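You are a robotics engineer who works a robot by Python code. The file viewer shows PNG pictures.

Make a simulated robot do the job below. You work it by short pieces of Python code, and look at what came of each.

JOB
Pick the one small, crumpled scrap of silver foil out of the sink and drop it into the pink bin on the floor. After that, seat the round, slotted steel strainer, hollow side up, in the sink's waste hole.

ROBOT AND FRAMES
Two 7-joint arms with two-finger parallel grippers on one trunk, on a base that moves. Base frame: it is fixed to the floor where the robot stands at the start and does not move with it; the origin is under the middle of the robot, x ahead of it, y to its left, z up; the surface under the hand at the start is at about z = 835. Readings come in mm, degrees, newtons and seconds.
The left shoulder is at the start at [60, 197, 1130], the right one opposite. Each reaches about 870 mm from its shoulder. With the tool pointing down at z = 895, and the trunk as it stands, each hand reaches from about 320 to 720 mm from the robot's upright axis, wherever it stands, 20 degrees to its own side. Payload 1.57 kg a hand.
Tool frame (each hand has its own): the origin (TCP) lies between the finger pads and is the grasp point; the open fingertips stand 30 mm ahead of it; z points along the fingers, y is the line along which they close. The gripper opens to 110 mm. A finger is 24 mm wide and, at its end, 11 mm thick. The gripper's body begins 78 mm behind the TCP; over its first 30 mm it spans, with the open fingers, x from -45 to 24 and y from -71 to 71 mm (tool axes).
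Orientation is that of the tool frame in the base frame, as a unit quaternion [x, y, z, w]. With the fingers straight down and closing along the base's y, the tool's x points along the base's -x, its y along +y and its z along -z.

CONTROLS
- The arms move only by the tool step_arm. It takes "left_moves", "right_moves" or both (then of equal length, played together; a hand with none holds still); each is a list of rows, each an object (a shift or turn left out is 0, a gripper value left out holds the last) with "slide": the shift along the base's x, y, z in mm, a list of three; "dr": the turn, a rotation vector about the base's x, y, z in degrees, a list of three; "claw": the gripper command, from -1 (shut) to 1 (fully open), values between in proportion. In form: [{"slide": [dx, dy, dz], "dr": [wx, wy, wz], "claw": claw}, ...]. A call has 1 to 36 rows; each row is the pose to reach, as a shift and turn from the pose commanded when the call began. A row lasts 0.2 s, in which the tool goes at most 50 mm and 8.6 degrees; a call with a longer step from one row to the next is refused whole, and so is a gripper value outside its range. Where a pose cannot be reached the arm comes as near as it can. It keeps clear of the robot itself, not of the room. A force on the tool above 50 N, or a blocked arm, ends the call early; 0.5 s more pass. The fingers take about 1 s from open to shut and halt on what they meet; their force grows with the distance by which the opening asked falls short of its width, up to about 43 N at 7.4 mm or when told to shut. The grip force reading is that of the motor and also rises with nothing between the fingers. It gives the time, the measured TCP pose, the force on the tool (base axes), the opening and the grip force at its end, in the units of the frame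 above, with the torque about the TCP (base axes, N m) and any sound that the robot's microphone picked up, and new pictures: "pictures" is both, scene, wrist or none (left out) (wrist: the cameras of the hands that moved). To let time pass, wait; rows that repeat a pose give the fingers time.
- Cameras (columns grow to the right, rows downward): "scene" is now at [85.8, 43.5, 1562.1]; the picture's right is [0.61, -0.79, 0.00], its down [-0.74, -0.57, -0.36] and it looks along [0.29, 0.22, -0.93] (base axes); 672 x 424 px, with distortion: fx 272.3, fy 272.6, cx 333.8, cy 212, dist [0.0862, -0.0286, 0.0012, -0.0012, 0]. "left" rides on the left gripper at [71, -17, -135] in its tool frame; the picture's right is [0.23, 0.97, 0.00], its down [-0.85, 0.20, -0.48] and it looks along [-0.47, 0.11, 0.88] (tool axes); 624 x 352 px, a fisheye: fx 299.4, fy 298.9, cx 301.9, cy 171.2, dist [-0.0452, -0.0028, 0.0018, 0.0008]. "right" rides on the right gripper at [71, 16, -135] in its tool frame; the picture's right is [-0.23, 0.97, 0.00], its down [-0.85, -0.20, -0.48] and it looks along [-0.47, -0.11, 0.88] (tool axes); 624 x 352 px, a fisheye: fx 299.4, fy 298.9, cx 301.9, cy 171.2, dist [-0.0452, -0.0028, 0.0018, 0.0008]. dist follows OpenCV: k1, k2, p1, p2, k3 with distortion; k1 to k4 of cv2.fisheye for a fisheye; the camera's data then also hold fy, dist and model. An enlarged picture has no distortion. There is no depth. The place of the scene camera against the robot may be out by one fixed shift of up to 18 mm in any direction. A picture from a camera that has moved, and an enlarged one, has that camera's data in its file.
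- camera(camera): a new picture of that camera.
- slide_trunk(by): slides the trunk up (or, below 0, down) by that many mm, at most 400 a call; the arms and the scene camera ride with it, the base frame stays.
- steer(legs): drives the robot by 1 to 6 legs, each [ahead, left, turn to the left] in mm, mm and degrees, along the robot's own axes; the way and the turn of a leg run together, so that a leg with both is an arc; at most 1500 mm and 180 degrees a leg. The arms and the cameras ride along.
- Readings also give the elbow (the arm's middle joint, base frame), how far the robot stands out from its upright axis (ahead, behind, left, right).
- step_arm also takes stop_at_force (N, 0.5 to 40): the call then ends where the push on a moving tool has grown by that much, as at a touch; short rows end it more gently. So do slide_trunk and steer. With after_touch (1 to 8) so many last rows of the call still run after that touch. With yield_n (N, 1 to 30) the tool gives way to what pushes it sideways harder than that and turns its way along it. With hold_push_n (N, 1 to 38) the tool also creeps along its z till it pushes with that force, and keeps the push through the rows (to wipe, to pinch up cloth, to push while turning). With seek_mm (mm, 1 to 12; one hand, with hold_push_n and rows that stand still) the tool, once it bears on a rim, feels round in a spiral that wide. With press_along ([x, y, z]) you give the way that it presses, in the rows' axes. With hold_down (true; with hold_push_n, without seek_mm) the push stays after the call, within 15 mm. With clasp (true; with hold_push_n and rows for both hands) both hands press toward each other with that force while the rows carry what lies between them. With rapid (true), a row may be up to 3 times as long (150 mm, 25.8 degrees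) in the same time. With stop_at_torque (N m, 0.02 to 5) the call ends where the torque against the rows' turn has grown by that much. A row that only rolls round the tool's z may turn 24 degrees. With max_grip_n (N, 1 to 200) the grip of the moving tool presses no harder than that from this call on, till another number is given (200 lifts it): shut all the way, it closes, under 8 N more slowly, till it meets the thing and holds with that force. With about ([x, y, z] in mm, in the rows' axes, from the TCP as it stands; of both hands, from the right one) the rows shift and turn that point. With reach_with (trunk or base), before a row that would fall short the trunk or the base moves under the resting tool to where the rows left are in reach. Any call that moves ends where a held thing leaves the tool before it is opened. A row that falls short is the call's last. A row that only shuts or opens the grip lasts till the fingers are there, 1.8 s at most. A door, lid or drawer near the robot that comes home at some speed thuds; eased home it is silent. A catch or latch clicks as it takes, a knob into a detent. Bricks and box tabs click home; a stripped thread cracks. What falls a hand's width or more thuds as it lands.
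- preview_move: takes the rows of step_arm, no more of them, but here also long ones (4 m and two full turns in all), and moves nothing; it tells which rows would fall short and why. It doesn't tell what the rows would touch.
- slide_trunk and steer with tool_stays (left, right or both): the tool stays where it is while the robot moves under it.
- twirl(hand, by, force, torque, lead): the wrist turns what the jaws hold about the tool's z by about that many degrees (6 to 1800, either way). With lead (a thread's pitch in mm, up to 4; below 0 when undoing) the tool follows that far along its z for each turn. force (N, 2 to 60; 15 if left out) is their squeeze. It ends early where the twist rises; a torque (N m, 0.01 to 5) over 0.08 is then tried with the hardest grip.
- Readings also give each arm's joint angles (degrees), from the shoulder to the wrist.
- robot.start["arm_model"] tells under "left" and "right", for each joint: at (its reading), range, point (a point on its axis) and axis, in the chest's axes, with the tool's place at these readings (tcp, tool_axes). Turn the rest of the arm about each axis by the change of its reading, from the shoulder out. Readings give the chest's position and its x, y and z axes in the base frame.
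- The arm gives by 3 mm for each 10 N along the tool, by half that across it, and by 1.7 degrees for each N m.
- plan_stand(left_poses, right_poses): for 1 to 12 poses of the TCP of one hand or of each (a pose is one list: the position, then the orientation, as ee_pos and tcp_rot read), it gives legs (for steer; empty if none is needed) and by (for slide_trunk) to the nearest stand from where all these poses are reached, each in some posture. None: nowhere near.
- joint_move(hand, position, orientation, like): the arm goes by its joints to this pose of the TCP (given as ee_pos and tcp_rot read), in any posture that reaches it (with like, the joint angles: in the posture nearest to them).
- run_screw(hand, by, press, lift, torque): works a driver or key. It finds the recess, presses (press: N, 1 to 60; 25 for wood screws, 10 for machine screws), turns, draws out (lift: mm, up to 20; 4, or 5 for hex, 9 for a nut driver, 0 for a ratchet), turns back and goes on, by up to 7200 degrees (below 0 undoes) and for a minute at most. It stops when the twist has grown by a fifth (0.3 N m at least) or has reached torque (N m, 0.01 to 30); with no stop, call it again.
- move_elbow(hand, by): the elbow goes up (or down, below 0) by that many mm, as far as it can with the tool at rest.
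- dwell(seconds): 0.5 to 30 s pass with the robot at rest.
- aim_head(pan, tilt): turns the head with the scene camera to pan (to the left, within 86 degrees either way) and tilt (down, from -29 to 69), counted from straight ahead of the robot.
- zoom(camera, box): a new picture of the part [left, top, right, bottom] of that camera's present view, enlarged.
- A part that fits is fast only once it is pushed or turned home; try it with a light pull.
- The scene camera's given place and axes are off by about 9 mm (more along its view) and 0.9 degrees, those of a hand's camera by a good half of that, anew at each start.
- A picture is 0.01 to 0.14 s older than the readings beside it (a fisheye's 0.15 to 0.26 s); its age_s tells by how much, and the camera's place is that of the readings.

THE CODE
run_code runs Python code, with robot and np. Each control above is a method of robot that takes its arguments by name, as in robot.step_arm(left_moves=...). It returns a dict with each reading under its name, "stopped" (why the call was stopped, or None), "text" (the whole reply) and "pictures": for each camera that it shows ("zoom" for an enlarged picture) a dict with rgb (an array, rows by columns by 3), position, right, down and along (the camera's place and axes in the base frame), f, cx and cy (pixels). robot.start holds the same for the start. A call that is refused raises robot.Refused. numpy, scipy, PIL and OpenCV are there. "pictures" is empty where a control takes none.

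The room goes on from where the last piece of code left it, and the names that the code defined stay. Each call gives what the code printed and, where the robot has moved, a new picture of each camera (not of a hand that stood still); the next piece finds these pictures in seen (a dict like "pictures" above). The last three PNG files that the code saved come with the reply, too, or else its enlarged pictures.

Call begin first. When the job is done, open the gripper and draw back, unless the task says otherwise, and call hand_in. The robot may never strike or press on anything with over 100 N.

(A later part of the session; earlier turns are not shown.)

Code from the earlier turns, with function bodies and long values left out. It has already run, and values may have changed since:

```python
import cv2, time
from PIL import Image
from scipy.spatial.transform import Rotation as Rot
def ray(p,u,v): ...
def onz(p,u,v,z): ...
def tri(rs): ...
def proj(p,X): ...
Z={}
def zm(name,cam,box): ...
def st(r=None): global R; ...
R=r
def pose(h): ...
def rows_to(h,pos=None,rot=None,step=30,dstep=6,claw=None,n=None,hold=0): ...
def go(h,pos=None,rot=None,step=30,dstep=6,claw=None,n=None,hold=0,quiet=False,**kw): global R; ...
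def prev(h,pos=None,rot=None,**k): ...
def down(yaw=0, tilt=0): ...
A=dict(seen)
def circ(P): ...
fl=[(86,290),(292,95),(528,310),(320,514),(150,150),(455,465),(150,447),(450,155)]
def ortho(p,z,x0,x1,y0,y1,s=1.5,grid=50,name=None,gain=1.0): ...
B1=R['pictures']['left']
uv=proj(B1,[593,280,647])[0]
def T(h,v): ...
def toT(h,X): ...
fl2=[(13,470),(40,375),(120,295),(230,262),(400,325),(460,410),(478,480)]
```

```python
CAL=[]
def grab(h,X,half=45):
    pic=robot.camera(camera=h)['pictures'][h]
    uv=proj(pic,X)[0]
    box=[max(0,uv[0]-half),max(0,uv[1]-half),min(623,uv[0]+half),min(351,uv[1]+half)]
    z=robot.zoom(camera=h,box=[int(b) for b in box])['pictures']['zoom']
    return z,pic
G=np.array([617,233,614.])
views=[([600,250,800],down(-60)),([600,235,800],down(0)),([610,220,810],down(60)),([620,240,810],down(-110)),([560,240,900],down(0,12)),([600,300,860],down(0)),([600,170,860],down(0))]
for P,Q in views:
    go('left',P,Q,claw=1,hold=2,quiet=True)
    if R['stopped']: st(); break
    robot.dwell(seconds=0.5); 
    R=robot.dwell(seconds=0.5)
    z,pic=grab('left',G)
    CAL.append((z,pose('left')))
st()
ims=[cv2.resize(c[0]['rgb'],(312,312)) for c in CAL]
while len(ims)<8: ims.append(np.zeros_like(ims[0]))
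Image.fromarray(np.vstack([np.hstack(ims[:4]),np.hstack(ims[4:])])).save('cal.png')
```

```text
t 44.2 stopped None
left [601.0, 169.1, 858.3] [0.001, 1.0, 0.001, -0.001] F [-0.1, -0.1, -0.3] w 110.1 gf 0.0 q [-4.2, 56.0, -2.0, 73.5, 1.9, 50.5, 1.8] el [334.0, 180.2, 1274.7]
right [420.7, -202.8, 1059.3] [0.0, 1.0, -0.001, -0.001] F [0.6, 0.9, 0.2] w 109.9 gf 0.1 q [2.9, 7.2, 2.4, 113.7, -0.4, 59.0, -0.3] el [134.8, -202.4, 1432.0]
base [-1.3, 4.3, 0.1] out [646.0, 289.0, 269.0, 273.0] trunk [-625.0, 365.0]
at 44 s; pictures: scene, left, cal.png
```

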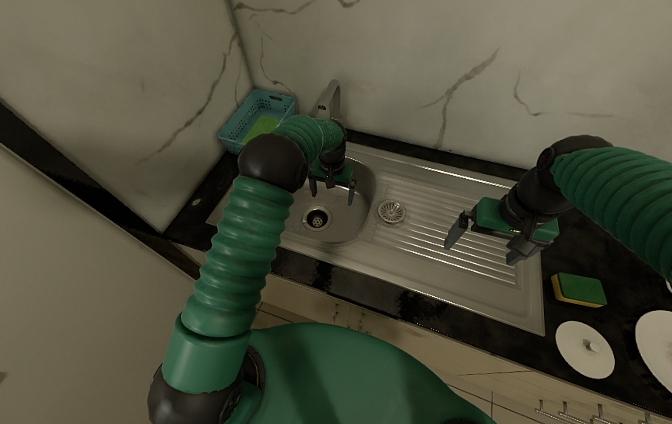

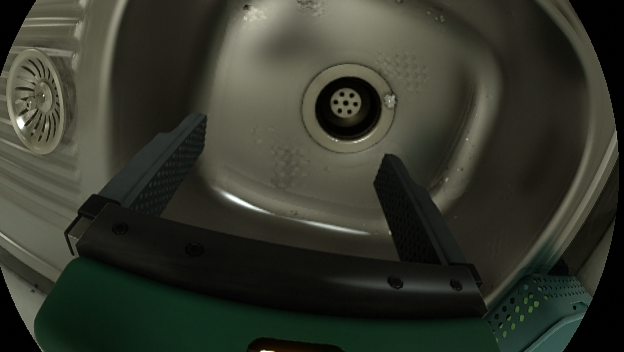

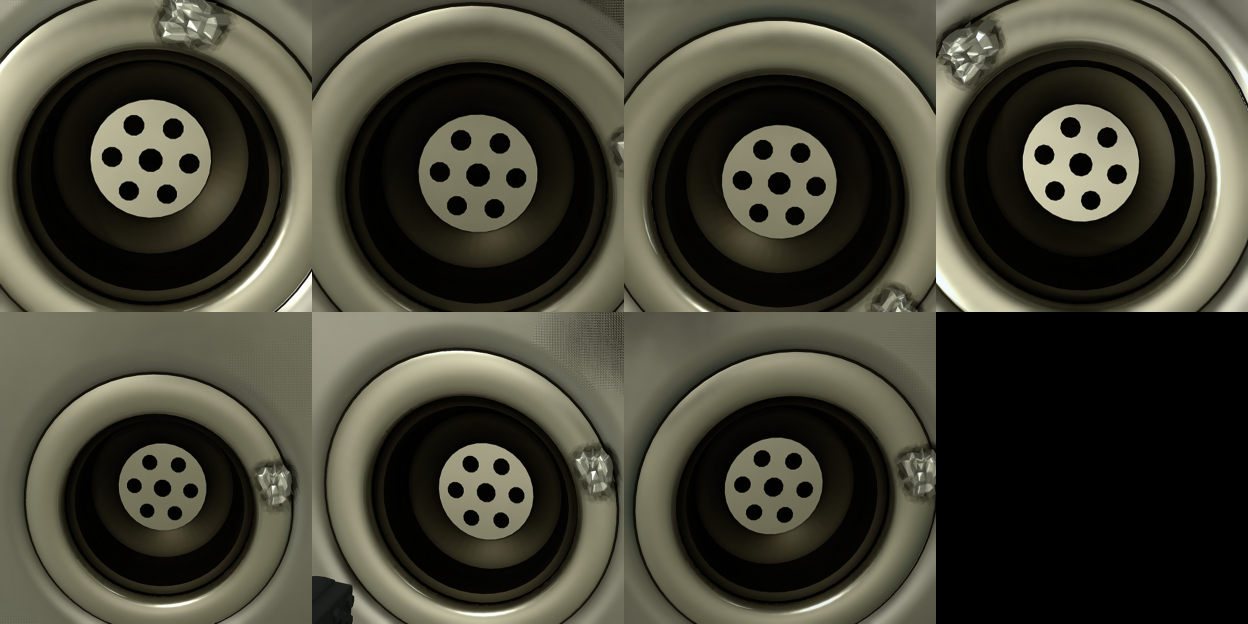

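```python
from scipy.optimize import least_squares
from scipy import ndimage as ndi
def holes(z,c0):
    g=cv2.GaussianBlur(z['rgb'].mean(2),(0,0),1.0)
    m=g>45
    lab,n=ndi.label(m); 
    # plate label: nearest bright pixel ring around c0
    cands=[lab[int(c0[1]+22*np.sin(t)*1.3),int(c0[0]+22*np.cos(t)*1.3)] for t in np.linspace(0,6.28,24)]
    cands=[c for c in cands if c>0]; L=max(set(cands),key=cands.count)
    pl=lab==L; hs=ndi.binary_fill_holes(pl)&~pl
    l2,n2=ndi.label(hs); C=[ndi.center_of_mass(l2==i)[::-1] for i in range(1,n2+1) if (l2==i).sum()>80]
    return np.array(C)
c0s=[(150,160),(166,175),(155,183),(145,165),(162,176),(174,180),(150,175)]
pics=[c[0] for c in CAL]+[Z['l1'],Z['l2']]
c0s=[(2*a,2*b) for a,b in c0s]+[(320,275),(252,450)]
OBS=[]
for z,c0 in zip(pics,c0s):
    C=holes(z,c0); 
    i=np.argmin(np.linalg.norm(C-c0,axis=1))
    W=np.array([onz(z,*c,614) for c in C]); d=W-W[i]
    ang=np.degrees(np.arctan2(d[:,1],d[:,0]))
    idx=[6 if k==i else int(np.round((ang[k]-25)/60))%6 for k in range(len(C))]
    print(len(C),sorted(np.round(ang[np.arange(len(C))!=i])),W[i])
    OBS.append((z,C,idx))
def corr(p,e):
    q=dict(p); M=np.stack([p['right'],p['down'],p['along']],1).astype(float)
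    U,_,Vt=np.linalg.svd(M); M=U@Vt
    q['position']=np.array(p['position'])+M@e[:3]
    M2=M@Rot.from_rotvec(np.radians(e[3:6])).as_matrix()
    q['right'],q['down'],q['along']=M2.T
    return q
def gp(x):
    c=x[6:9]; r=x[9]; a=x[10]
    return np.array([c+r*np.array([np.cos(np.radians(a+60*k)),np.sin(np.radians(a+60*k)),0]) for k in range(6)]+[c])
def res(x):
    P=gp(x); out=[]
    for z,C,idx in OBS:
        d=np.linalg.norm(P[6]-z['position'])
        e=(proj(corr(z,x[:6]),P[idx])-C)*d/z['f']
        m=e.mean(0); out+=list(m/0.4)+list(((e-m)/0.1).ravel())
    out+=list(x[:3]/4)+list(x[3:6]/0.5)
    return np.array(out)
s=least_squares(res,np.r_[np.zeros(6),G,14,25]); 
np.set_printoptions(precision=2)
print(s.x,np.sqrt(np.diag(np.linalg.inv(s.jac.T@s.jac))),np.sqrt(np.mean(s.fun**2)))
EL=s.x[:6]; G=s.x[6:9]
cl=lambda p:corr(p,EL)
print('foil',tri([ray(cl(Z['l1']),493,263),ray(cl(Z['l2']),293,297),ray(cl(pics[0]),380,42),ray(cl(pics[3]),68,105),ray(cl(pics[4]),548,345),ray(cl(pics[5]),564,322),ray(cl(pics[6]),588,322)]))
for z in (635,640,645,650):
    print(z,circ([onz(cl(Z['l1']),*q,z) for q in fl]),circ([onz(cl(Z['l2']),*q,z) for q in fl2]))
```

```text
7 [np.float64(-142.0), np.float64(-82.0), np.float64(-22.0), np.float64(38.0), np.float64(98.0), np.float64(158.0)] [614.6 232.6 614. ]
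7 [np.float64(-142.0), np.float64(-82.0), np.float64(-22.0), np.float64(38.0), np.float64(98.0), np.float64(158.0)] [619.2 235.3 614. ]
7 [np.float64(-142.0), np.float64(-82.0), np.float64(-22.0), np.float64(38.0), np.float64(98.0), np.float64(158.0)] [620.2 238.8 614. ]
7 [np.float64(-142.0), np.float64(-82.0), np.float64(-22.0), np.float64(38.0), np.float64(98.0), np.float64(158.0)] [611.9 235.  614. ]
7 [np.float64(-142.0), np.float64(-82.0), np.float64(-22.0), np.float64(39.0), np.float64(98.0), np.float64(159.0)] [619.2 235.1 614. ]
7 [np.float64(-142.0), np.float64(-82.0), np.float64(-22.0), np.float64(38.0), np.float64(98.0), np.float64(158.0)] [619.3 235.1 614. ]
7 [np.float64(-142.0), np.float64(-82.0), np.float64(-22.0), np.float64(39.0), np.float64(98.0), np.float64(158.0)] [619.6 234.3 614. ]
7 [np.float64(-142.0), np.float64(-82.0), np.float64(-22.0), np.float64(38.0), np.float64(98.0), np.float64(158.0)] [618.5 235.5 614. ]
7 [np.float64(-142.0), np.float64(-82.0), np.float64(-22.0), np.float64(38.0), np.float64(98.0), np.float64(158.0)] [614.9 231.2 614. ]
[  5.75  -3.08  -1.52  -0.02  -0.28  -0.31 615.66 237.33 612.92  13.2
  38.54] [0.69 0.99 1.63 0.11 0.11 0.17 0.2  0.19 1.88 0.04 0.18] 0.4624981170061063
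foil (array([589.54, 282.14, 647.14]), [0.12842555787828583, 0.3296685999411085, 0.6133651391221226, 0.51855632987215, 0.21504865210831606, 0.7692590340186632, 0.5789940634096343])
635 (array([619.78, 236.8 ]), np.float64(59.6), 0.35) (array([618.49, 231.97]), np.float64(60.8), 0.34)
640 (array([617.84, 237.02]), np.float64(59.1), 0.34) (array([617.25, 233.79]), np.float64(59.7), 0.34)
645 (array([615.89, 237.24]), np.float64(58.5), 0.34) (array([616.02, 235.61]), np.float64(58.7), 0.33)
650 (array([613.95, 237.45]), np.float64(57.9), 0.34) (array([614.78, 237.44]), np.float64(57.6), 0.32)
at 44 s; pictures: none, as the robot has not moved
```

```python
F=np.array([589.5,282.1,647])
go('left',[589.5,282,820],down(-60),claw=-0.25,quiet=True)
go('left',[589.5,282,740],down(-60),step=20,quiet=True)
go('left',[589.5,282,700],down(-60),step=10,hold=2,stop_at_force=6)
R=robot.dwell(seconds=0.5)
z,pic=grab('left',F,half=70); Z['l3']=z
print(onz(cl(z),312,312,647), toT('left',F), proj(cl(z),F))
print(proj(cl(z),T('left',[8,20.6,30])),proj(cl(z),T('left',[8,-20.6,30])))
```

```text
t 50.4 stopped None
left [589.9, 281.4, 699.6] [0.501, 0.866, -0.001, 0.001] F [0.3, 0.0, -0.5] w 41.6 gf 0.1 q [14.4, 77.9, 9.7, 63.2, -14.8, 39.8, -61.0] el [364.1, 269.7, 1162.5]
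right [420.7, -202.3, 1059.4] [0.0, 1.0, -0.001, -0.001] F [1.0, 0.0, -0.5] w 109.9 gf 0.0 q [2.9, 7.2, 2.4, 113.7, -0.4, 59.0, -0.3] el [137.5, -197.6, 1435.5]
base [-1.3, 4.3, 0.1] out [651.0, 289.0, 358.0, 272.0] trunk [-625.0, 365.0]
[587.91 289.77 647.  ] [ 0.95  0.04 52.6 ] [[287.   350.93]]
[[430.15 393.93]] [[152.12 331.44]]
at 51 s; pictures: scene, left, 069_zoom.png
```

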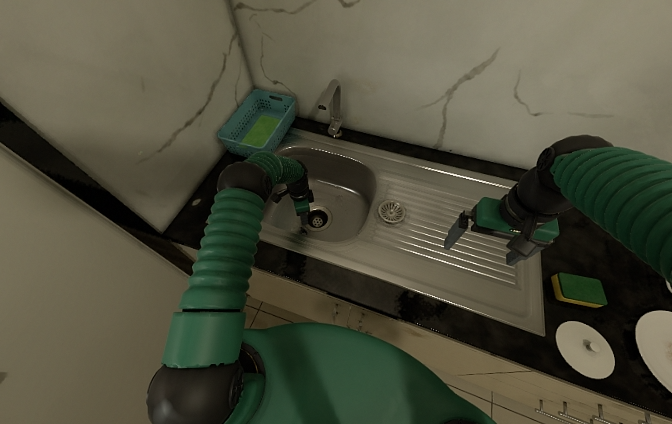

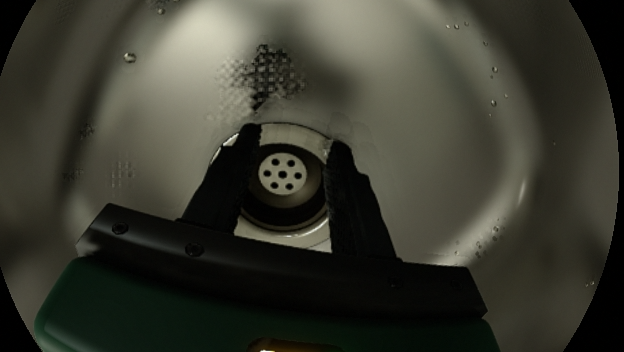

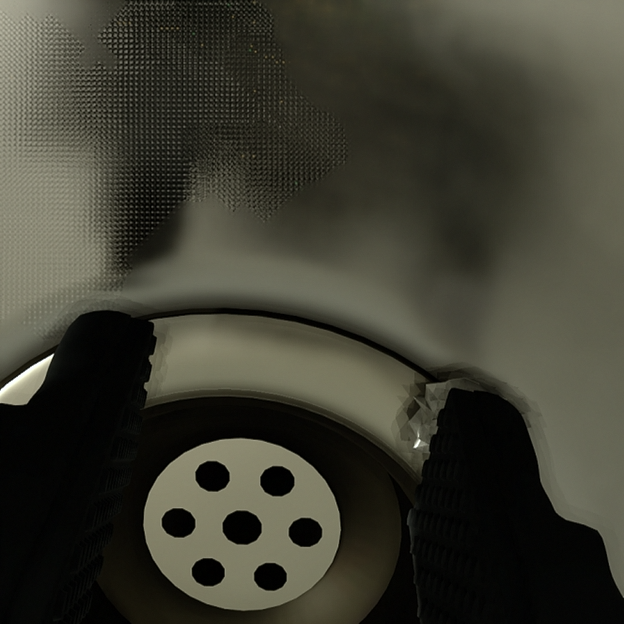

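```python
print('grate pred',proj(cl(z),G),'seen (242,527)', onz(cl(z),242,527,G[2]))
print('foil now',onz(cl(z),440,415,647))
print(R['text'])
go('left',[589.5,282,750],down(-60),step=10,hold=2)
R=robot.dwell(seconds=0.5)
z,pic=grab('left',F,half=70); Z['l4']=z
print(proj(cl(z),F),proj(cl(z),G))
p=zm('s2','scene',[290,195,345,240])
```

```text
grate pred [[238.89 519.66]] seen (242,527) [617.28 236.47 612.92]
foil now [615.85 291.33 647.  ]
time_s: 50.9
left_ee_pos: [589.9, 281.4, 699.6]
left_tcp_rot: [0.501, 0.866, -0.001, 0.001]
left_ft_force: [-0.5, 0.4, 0.4]
left_mean force: [-0.11, -0.02, -0.39]
left_wrist_torque: [0.02, 0.01, 0.0]
left_grip_width: 41.6
left_grip_force: 0.1
left_joint angles: [14.4, 77.9, 9.7, 63.3, -14.8, 39.8, -61.0]
left_elbow: [364.1, 269.7, 1162.5]
right_ee_pos: [420.7, -202.3, 1059.4]
right_tcp_rot: [0.0, 1.0, -0.001, -0.001]
right_ft_force: [-0.2, 0.2, 0.0]
right_mean force: [0.07, 0.08, -0.07]
right_wrist_torque: [-0.03, -0.06, 0.01]
right_grip_width: 109.9
right_grip_force: 0.1
right_joint angles: [2.9, 7.2, 2.4, 113.7, -0.4, 59.0, -0.3]
right_elbow: [137.5, -197.6, 1435.5]
trunk travel left (down, up): [-625.0, 365.0]
robot x, y, heading: [-1.3, 4.3, 0.1]
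stands out: [651.0, 289.0, 358.0, 272.0]
chest position: [2.5, 0.5, 1128.4]
chest axes: [[1.0, 0.0, -0.0025], [0.0, 1.0, -0.0004], [0.0025, 0.0004, 1.0]]
head pan, tilt: [15.0, 58.0]
t 52.7 stopped None
left [589.7, 280.6, 749.5] [0.501, 0.865, 0.003, -0.003] F [0.0, -0.5, 0.8] w 41.6 gf 0.0 q [14.6, 70.1, 9.9, 69.2, -14.6, 41.8, -60.3] el [353.8, 266.1, 1204.1]
right [420.8, -202.2, 1059.4] [0.0, 1.0, -0.001, -0.001] F [0.7, -0.8, 0.4] w 109.9 gf 0.1 q [2.9, 7.2, 2.4, 113.7, -0.4, 59.0, -0.3] el [137.5, -197.6, 1435.5]
base [-1.3, 4.3, 0.1] out [651.0, 289.0, 357.0, 272.0] trunk [-625.0, 365.0]
[[294.36 353.67]] [[252.84 509.79]]
at 53 s; pictures: scene, left, 074_zoom.png, 075_zoom.png
```

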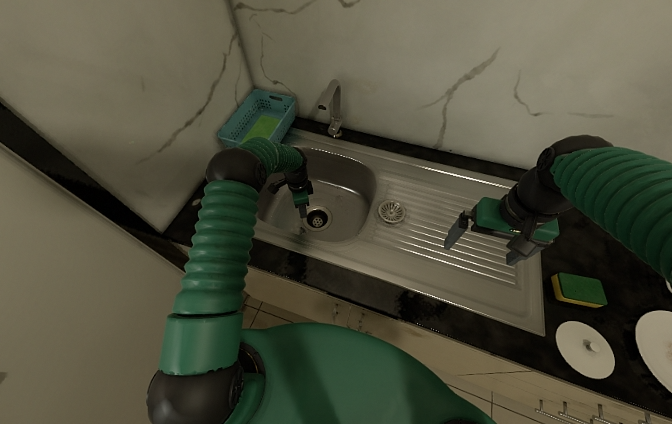

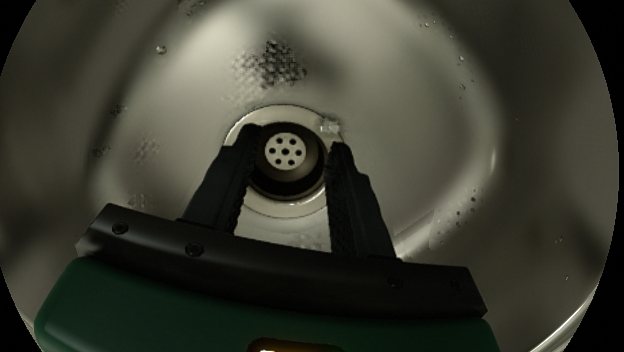

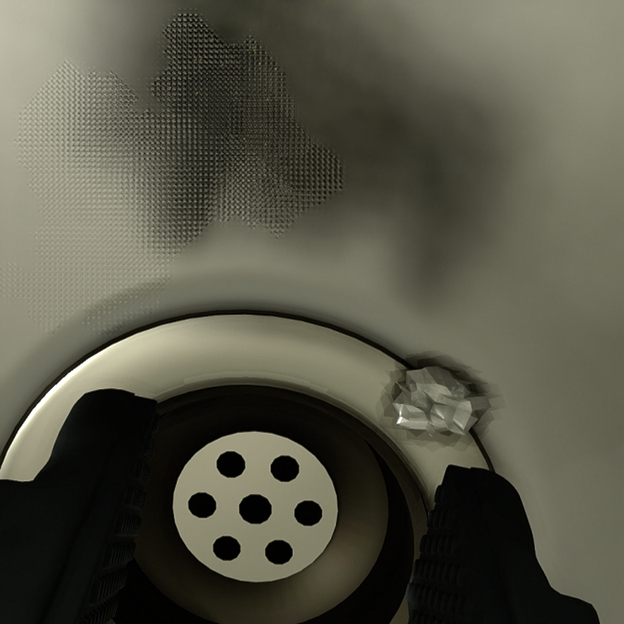

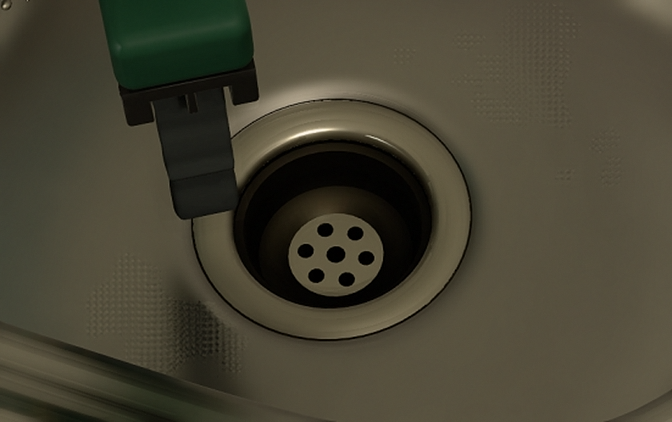

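```python
print(onz(cl(Z['l4']),435,402,647))
R=robot.dwell(seconds=2)
z,pic=grab('left',[616,291,647],half=40); Z['l5']=z
go('left',[616,291,750],down(-75),step=10,hold=2,claw=-0.1)
R=robot.dwell(seconds=0.5)
z,pic=grab('left',[616,291,647],half=40); Z['l6']=z
for k in ('l5','l6'): print(proj(cl(Z[k]),[616,291,647]))
```

```text
[617.71 294.51 647.  ]
t 56.5 stopped None
left [616.7, 292.5, 751.1] [0.605, 0.796, -0.003, -0.002] F [0.9, -0.3, 0.0] w 49.7 gf 0.0 q [16.5, 75.6, 13.9, 57.2, -17.8, 49.1, -75.6] el [358.6, 278.1, 1173.3]
right [420.5, -202.2, 1059.5] [0.0, 1.0, -0.001, -0.001] F [0.2, -0.3, 0.6] w 109.9 gf 0.0 q [2.9, 7.2, 2.4, 113.7, -0.4, 59.0, -0.3] el [137.5, -197.6, 1435.5]
base [-1.3, 4.3, 0.1] out [677.0, 289.0, 381.0, 272.0] trunk [-625.0, 365.0]
[[269.17 359.01]]
[[280.24 356.27]]
at 57 s; pictures: scene, left, 079_zoom.png, 083_zoom.png
```

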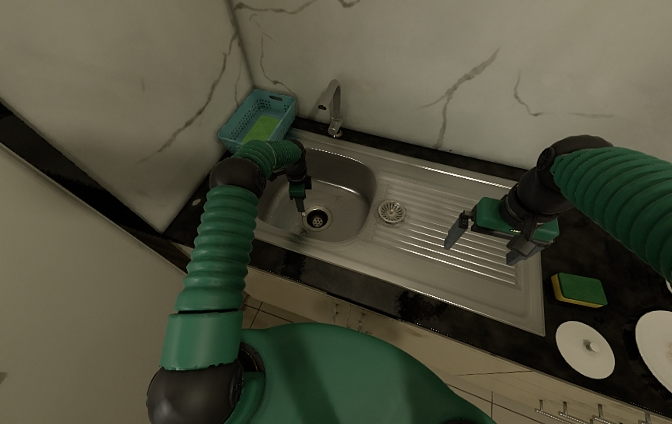

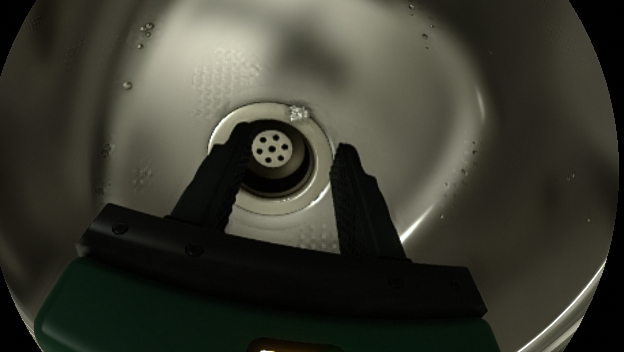

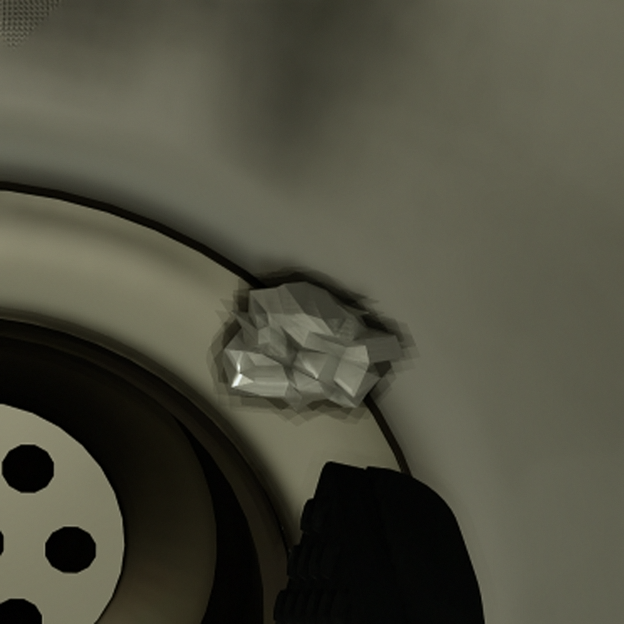

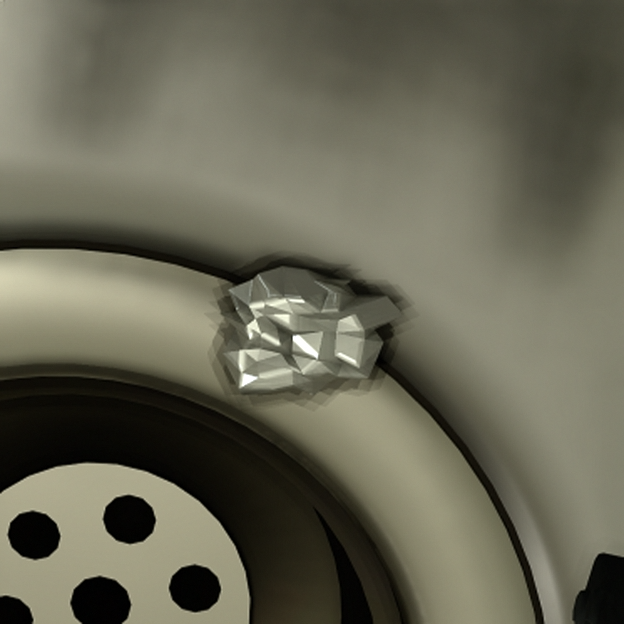

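```python
f5=onz(cl(Z['l5']),307,345,647); f6=onz(cl(Z['l6']),307,330,647); print(f5,f6)
print([toT('left',onz(cl(Z['l6']),*q,647)) for q in [(225,355),(230,290),(290,267),(400,308),(378,365),(243,392)]])
F=(f5+f6)/2
go('left',[F[0],F[1],695],down(-75),step=10,hold=2,stop_at_force=5)
R=robot.dwell(seconds=0.5)
z,pic=grab('left',F,half=60); Z['l7']=z
print(toT('left',F),proj(cl(z),F))
```

```text
[617.94 295.13 647.  ] [617.23 295.16 647.  ]
[array([ -2.58,  -6.86, 104.33]), array([  4.91,  -7.91, 104.33]), array([  9.03,  -1.96, 104.3 ]), array([  7.37,  11.11, 104.25]), array([  0.36,  10.32, 104.26]), array([ -6.38,  -3.93, 104.32])]
t 59.8 stopped None
left [616.2, 294.9, 695.7] [0.609, 0.793, -0.001, 0.0] F [0.4, 0.6, 1.0] w 49.7 gf 0.1 q [15.8, 84.9, 13.5, 48.9, -18.3, 47.7, -77.1] el [362.7, 270.5, 1125.5]
right [420.6, -202.2, 1059.5] [0.0, 1.0, -0.001, -0.001] F [0.2, -0.4, -0.2] w 109.9 gf 0.1 q [2.9, 7.2, 2.4, 113.7, -0.4, 59.0, -0.3] el [137.5, -197.6, 1435.5]
base [-1.3, 4.3, 0.1] out [677.0, 289.0, 384.0, 272.0] trunk [-625.0, 365.0]
[-0.04  1.38 48.7 ] [[277.58 348.81]]
at 60 s; pictures: scene, left, 088_zoom.png
```

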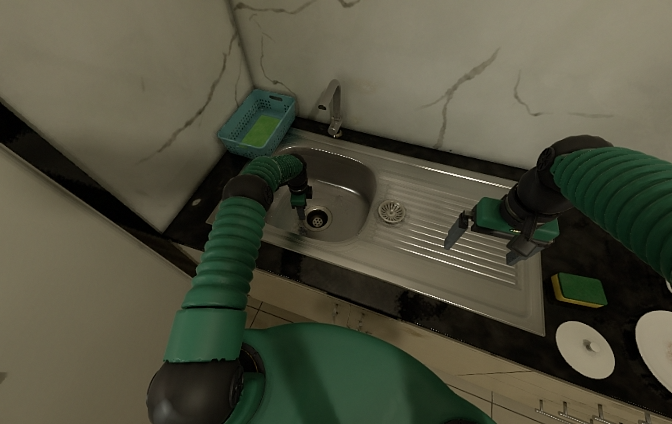

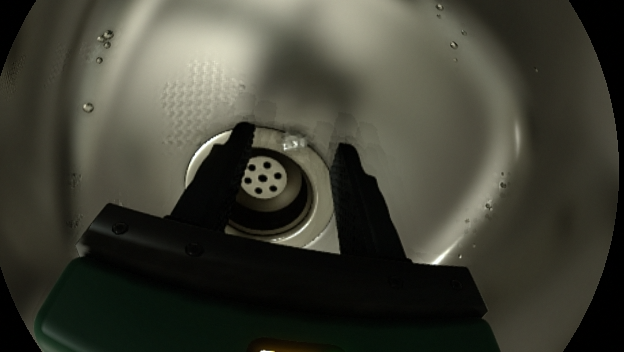

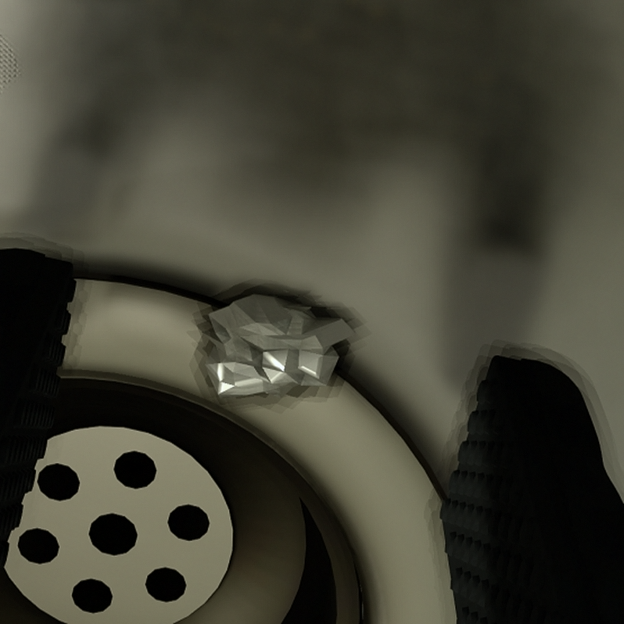

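```python
go('left',[F[0],F[1],688],down(-75),step=4,claw=-0.35,hold=1,stop_at_force=4)
go('left',[F[0],F[1],668],down(-75),step=1,stop_at_force=3)
R=robot.dwell(seconds=0.5); st(); print(R['left_mean force'])
z,pic=grab('left',F,half=60); Z['l8']=z
print(toT('left',F),proj(cl(z),F))
```

```text
t 61.3 stopped None
left [617.7, 295.0, 686.9] [0.609, 0.793, -0.001, 0.0] F [0.5, 0.2, 0.2] w 35.5 gf 0.1 q [15.6, 86.7, 13.6, 46.6, -18.2, 48.2, -77.5] el [362.4, 272.6, 1113.9]
right [420.6, -202.2, 1059.5] [0.0, 1.0, -0.001, -0.001] F [-0.4, -0.9, 0.1] w 109.9 gf 0.0 q [2.9, 7.2, 2.4, 113.7, -0.4, 59.0, -0.3] el [137.5, -197.6, 1435.5]
base [-1.3, 4.3, 0.1] out [678.0, 289.0, 384.0, 272.0] trunk [-625.0, 365.0]
t 64.1 stopped stopped in row 11 (left hand): the force on the tool changed by as much as was asked; the commanded pose now lies on the row's line, as far along as the tool got
left [618.7, 295.5, 677.9] [0.609, 0.793, -0.001, 0.0] F [-0.2, 0.8, 0.3] w 35.5 gf 0.0 q [15.3, 88.9, 13.6, 43.5, -18.2, 48.9, -77.9] el [362.0, 269.7, 1101.1]
right [420.7, -202.2, 1059.4] [0.0, 1.0, -0.001, -0.001] F [0.3, 0.7, -0.2] w 109.9 gf 0.1 q [2.9, 7.2, 2.4, 113.7, -0.4, 59.0, -0.3] el [137.5, -197.6, 1435.5]
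base [-1.3, 4.3, 0.1] out [680.0, 289.0, 385.0, 272.0] trunk [-625.0, 365.0]
t 64.6 stopped None
left [617.1, 294.6, 677.2] [0.609, 0.793, -0.001, 0.0] F [-0.1, -0.4, 0.5] w 35.5 gf 0.0 q [15.3, 88.7, 13.6, 44.1, -18.2, 48.6, -77.8] el [364.6, 271.0, 1104.1]
right [420.7, -202.2, 1059.4] [0.0, 1.0, -0.001, -0.001] F [-0.4, 0.4, -0.5] w 109.9 gf 0.0 q [2.9, 7.2, 2.4, 113.7, -0.4, 59.0, -0.3] el [137.5, -197.6, 1435.5]
base [-1.3, 4.3, 0.1] out [679.0, 289.0, 384.0, 272.0] trunk [-625.0, 365.0]
[-0.6, -0.35, 0.13]
[ 0.44  0.65 30.2 ] [[277.14 349.34]]
at 65 s; pictures: scene, left, 094_zoom.png
```

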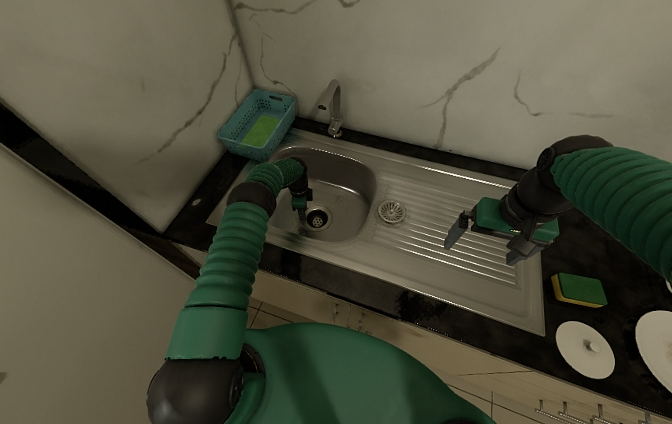

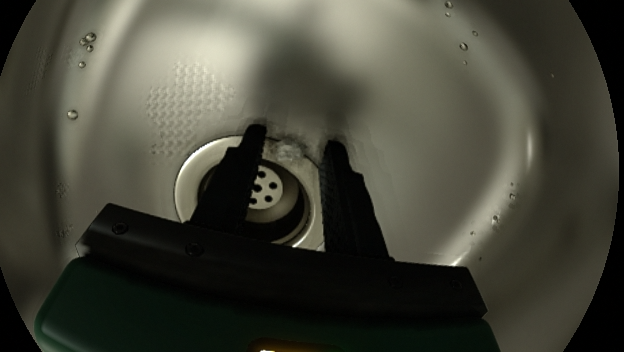

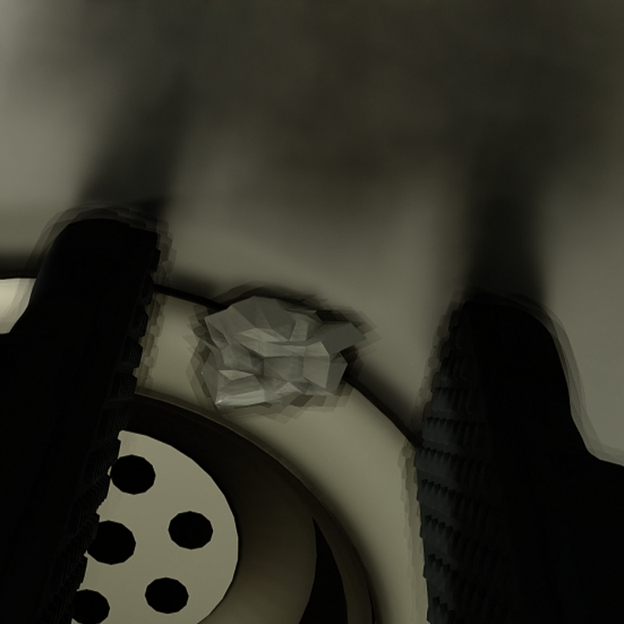

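```python
for i in range(4):
    r=robot.step_arm(left_moves=[{'slide':[0,0,-0.7]}]*4); R=r
    print(r['left_ee_pos'],r.get('left_mean force'),r['left_wrist_torque'],r['stopped'])
    if r['left_mean force'][2]>2: break
```

```text
[617.6, 294.4, 677.1] [-0.3, 0.63, 1.45] [0.06, 0.0, 0.05] None
[617.6, 294.4, 677.0] [-1.66, 0.75, 3.96] [0.05, -0.07, 0.03] None
at 66 s; pictures: scene
```

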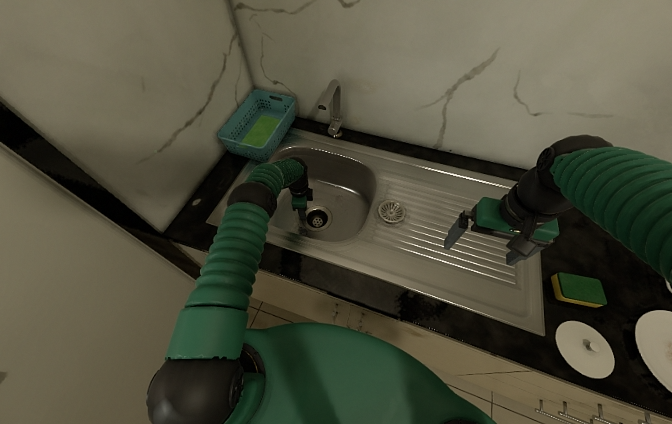

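```python
r=robot.step_arm(left_moves=[{'slide':[0,0,1.7]}]*3); R=r; print(r['left_ee_pos'],r.get('left_mean force'))
rows=[{'claw':c} for c in (-0.45,-0.55,-0.65,-0.75,-0.85,-1,-1,-1)]
r=robot.step_arm(left_moves=rows,max_grip_n=8); st(r)
z,pic=grab('left',F,half=60); Z['l9']=z
```

```text
[616.8, 294.1, 677.1] [1.18, 0.06, 0.82]
t 69.7 stopped None
left [618.8, 294.4, 679.1] [0.609, 0.793, 0.0, 0.001] F [-0.5, -0.1, 4.4] w 17.2 gf 8.2 q [15.3, 88.6, 13.6, 44.1, -18.2, 48.6, -77.7] el [363.1, 270.5, 1102.6]
right [420.3, -202.5, 1059.5] [0.0, 1.0, -0.001, -0.001] F [-0.4, 0.1, -0.7] w 109.9 gf 0.1 q [2.9, 7.3, 2.4, 113.7, -0.4, 59.0, -0.3] el [136.5, -201.4, 1434.3]
base [-1.3, 4.3, 0.1] out [679.0, 289.0, 384.0, 273.0] trunk [-625.0, 365.0]
at 70 s; pictures: scene, left, 102_zoom.png
```

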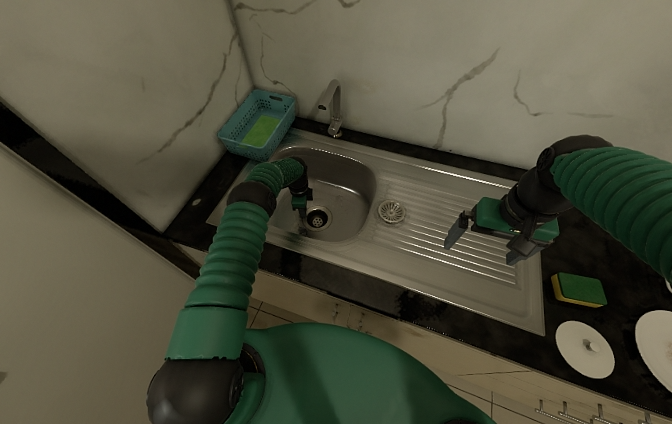

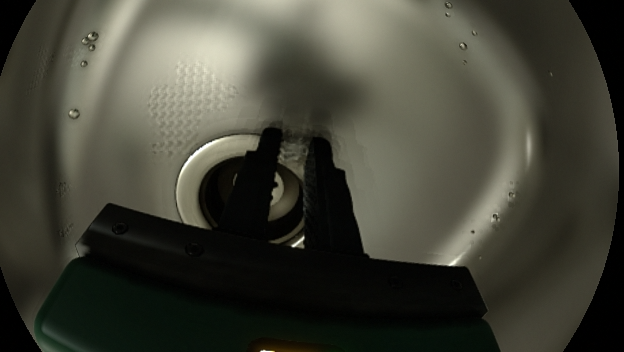

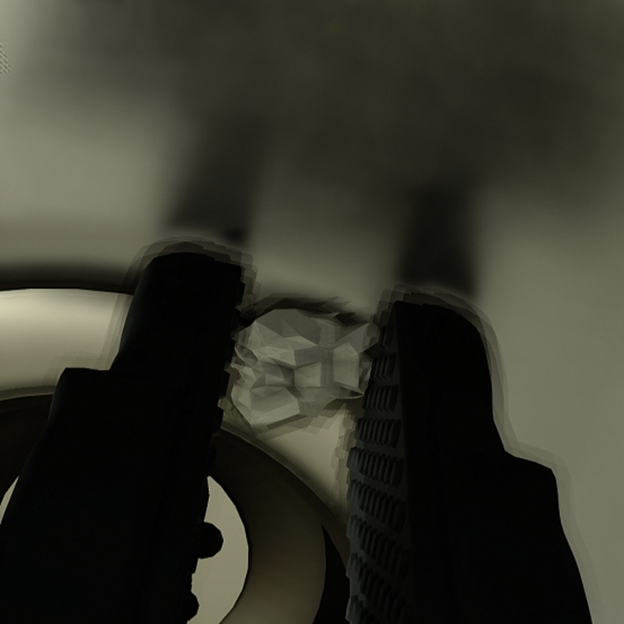

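```python
go('left',[617,297,689],step=2.5,quiet=True)
go('left',[612,305,740],step=10,hold=1)
z,pic=grab('left',T('left',[0,0,27]),half=40); Z['l10']=z
p=zm('s3','scene',[275,180,345,240])
```

```text
t 73.1 stopped None
left [612.7, 304.6, 740.1] [0.609, 0.793, -0.001, 0.001] F [0.8, -0.5, 0.2] w 0.0 gf 33.3 q [17.7, 76.6, 13.7, 57.3, -18.0, 47.8, -77.2] el [356.0, 283.6, 1168.5]
right [420.6, -202.1, 1059.5] [0.0, 1.0, -0.001, -0.001] F [0.6, -0.4, 0.1] w 109.9 gf 0.0 q [2.9, 7.2, 2.4, 113.7, -0.4, 59.0, -0.3] el [136.4, -201.6, 1432.1]
base [-1.3, 4.3, 0.1] out [672.0, 289.0, 394.0, 272.0] trunk [-625.0, 365.0]
at 73 s; pictures: scene, left, 107_zoom.png, 108_zoom.png
```

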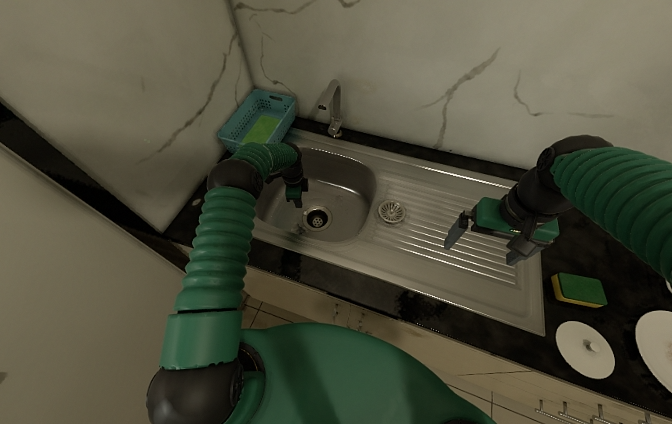

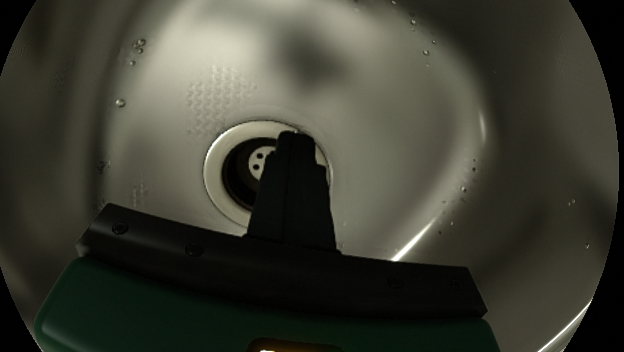

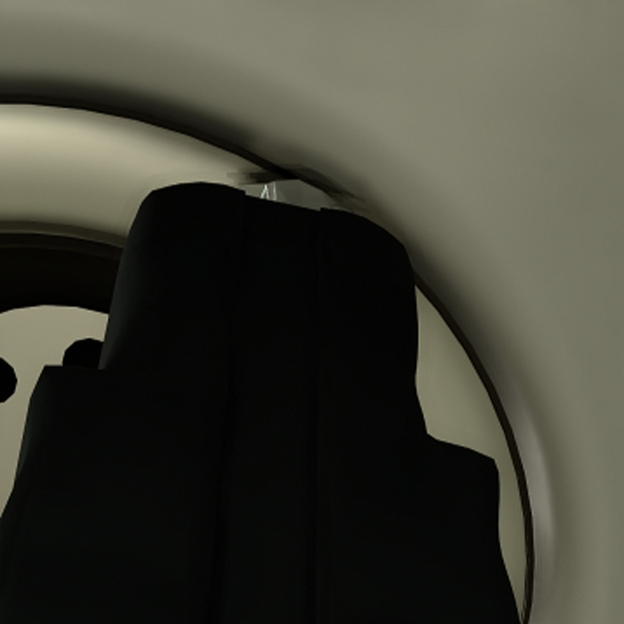

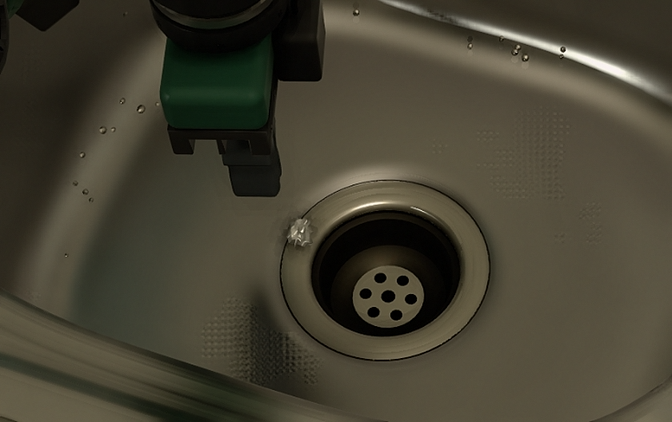

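```python
go('left',[616,293,740],down(-75),claw=0.3,hold=4,quiet=True)
R=robot.dwell(seconds=0.5)
V=[]
z,pic=grab('left',F,half=26); V.append(z)
for P,Q in [([616,280,740],down(0)),([616,285,740],down(-130))]:
    go('left',P,Q,hold=1,quiet=True); R=robot.dwell(seconds=0.7)
    z,pic=grab('left',F,half=26); V.append(z)
zr,pic=grab('right',F,half=20)
st()
ims=[cv2.resize(v['rgb'],(624,624)) for v in V+[zr]]
Image.fromarray(np.vstack([np.hstack(ims[:2]),np.hstack(ims[2:])])).save('foil.png')
```

```text
t 84.3 stopped None
left [615.5, 286.0, 738.2] [0.907, 0.422, -0.004, 0.0] F [-0.6, 0.0, 0.4] w 71.2 gf 0.0 q [20.3, 78.6, 23.4, 56.3, -30.0, 50.5, -125.3] el [356.2, 291.3, 1156.0]
right [420.7, -202.2, 1059.4] [0.0, 1.0, -0.001, -0.001] F [-0.9, -0.4, -0.2] w 109.9 gf 0.0 q [2.9, 7.2, 2.4, 113.7, -0.4, 59.0, -0.3] el [136.4, -201.6, 1432.1]
base [-1.3, 4.3, 0.1] out [675.0, 289.0, 374.0, 272.0] trunk [-625.0, 365.0]
at 84 s; pictures: scene, left, foil.png
```

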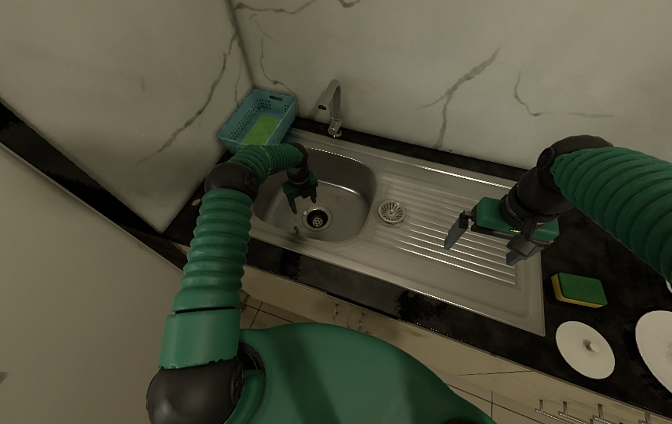

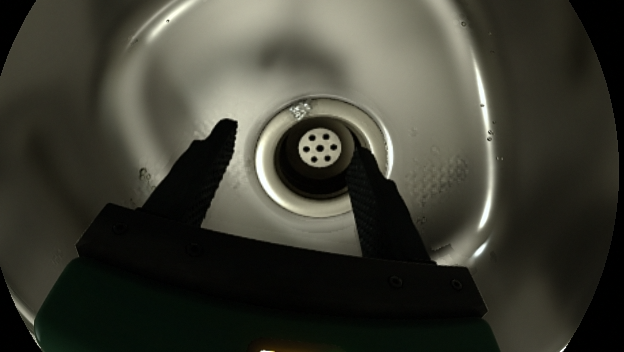

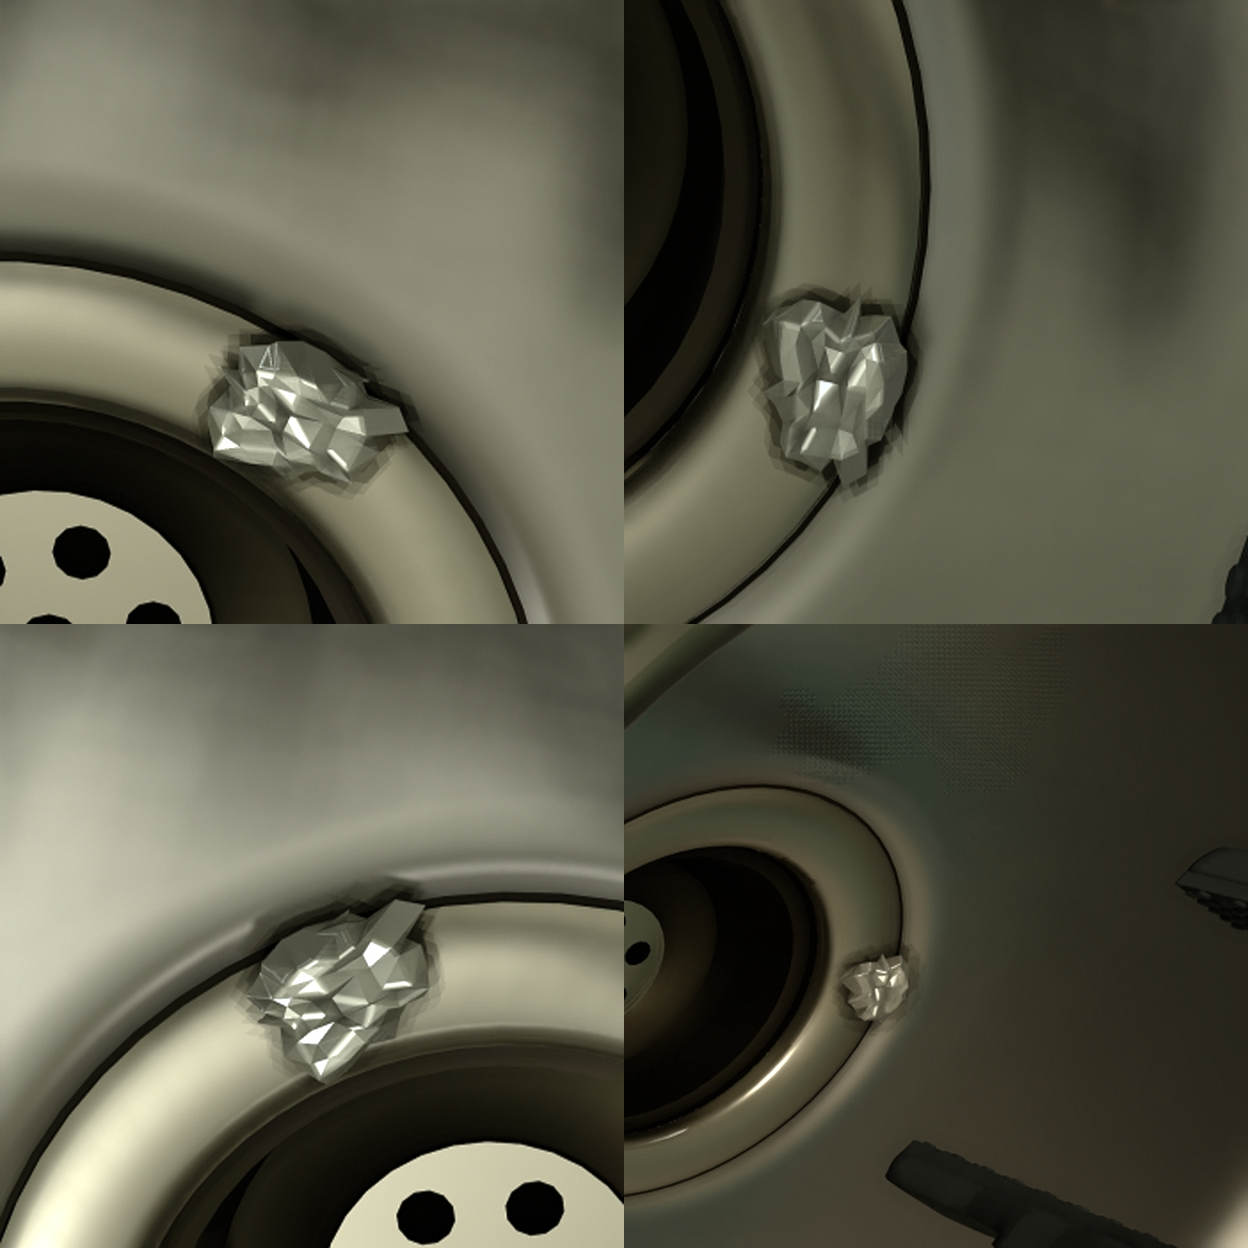

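```python
c0,c1,c2=[cl(v) for v in V]
print([v['rgb'].shape for v in V])
for n,qs in dict(flapA=[(408,432),(219,485),(424,282)],flapB=[(399,407),(240,480),(398,276)],corner=[(213,455),(139,320),(324,456)],c2=[(345,483),(168,458),(428,355)],mid=[(290,420),(198,380),(330,376)]).items():
    print(n,tri([ray(c,*q) for c,q in zip((c0,c1,c2),qs)]))
print('centre',tri([ray(c0,305,412),ray(c1,213,385),ray(c2,340,362)]))
e0=[(0,260),(130,275),(240,312),(420,438),(480,510),(524,620)]
e1=[(273,0),(296,80),(303,190),(290,300),(170,530),(68,620)]
e2=[(0,556),(80,450),(200,352),(470,274),(620,283)]
for z in (641,644,647,650):
    print(z,circ([onz(c0,*q,z) for q in e0]+[onz(c1,*q,z) for q in e1]+[onz(c2,*q,z) for q in e2]))
go('left',[615.7,190,730],down(-90),claw=-0.95,hold=1,quiet=True)
go('left',[615.7,190,686],down(-90),step=10,hold=1,stop_at_force=4,quiet=True)
go('left',[615.7,190,666],down(-90),step=1,stop_at_force=3)
R=robot.dwell(seconds=0.5); print(R['left_ee_pos'],R['left_mean force'])
z,pic=grab('left',T('left',[0,0,30]),half=50)
go('left',[615.7,190,730],down(-90),step=10,quiet=True)
```

```text
[(624, 624, 3), (624, 624, 3), (624, 624, 3)]
flapA (array([634.22, 293.93, 644.82]), [0.49178617587095735, 0.05675911645361552, 0.47532184799699323])
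flapB (array([632.26, 295.97, 645.96]), [0.5096558282167949, 0.36133010441869884, 0.43244115499949687])
corner (array([617.52, 282.07, 645.59]), [0.3700063809444121, 0.7428426707095739, 0.9653279083190146])
c2 (array([631.18, 287.46, 647.74]), [1.2691392832492863, 0.2682563464850734, 1.0313967267246775])
mid (array([622.29, 289.53, 646.43]), [0.35522323675352735, 0.7422196046845584, 1.0839010593360694])
centre (array([623.33, 290.69, 645.36]), [0.4109378783001414, 0.17830898615658505, 0.3837682926128397])
641 (array([615.45, 236.29]), np.float64(60.2), 0.87)
644 (array([615.42, 238.74]), np.float64(58.2), 0.87)
647 (array([615.53, 242.62]), np.float64(55.1), 1.17)
650 (array([615.73, 247.48]), np.float64(51.1), 1.64)
t 92.4 stopped stopped in row 13 (left hand): the force on the tool changed by as much as was asked; the commanded pose now lies on the row's line, as far along as the tool got
left [615.3, 190.2, 676.8] [0.707, 0.707, 0.001, -0.001] F [-0.1, -0.5, -0.3] w 4.3 gf 0.0 q [5.8, 86.3, 14.6, 50.4, -20.9, 45.1, -79.8] el [371.0, 220.5, 1117.9]
right [420.6, -202.6, 1059.4] [0.0, 1.0, -0.001, -0.001] F [-0.4, -0.3, -0.8] w 109.9 gf 0.1 q [2.9, 7.2, 2.4, 113.7, -0.4, 59.0, -0.3] el [135.7, -198.8, 1431.6]
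base [-1.3, 4.3, 0.1] out [672.0, 289.0, 286.0, 273.0] trunk [-625.0, 365.0]
[615.3, 190.2, 676.5] [-0.21, 0.04, 0.61]
at 95 s; pictures: scene, left, 130_zoom.png
```

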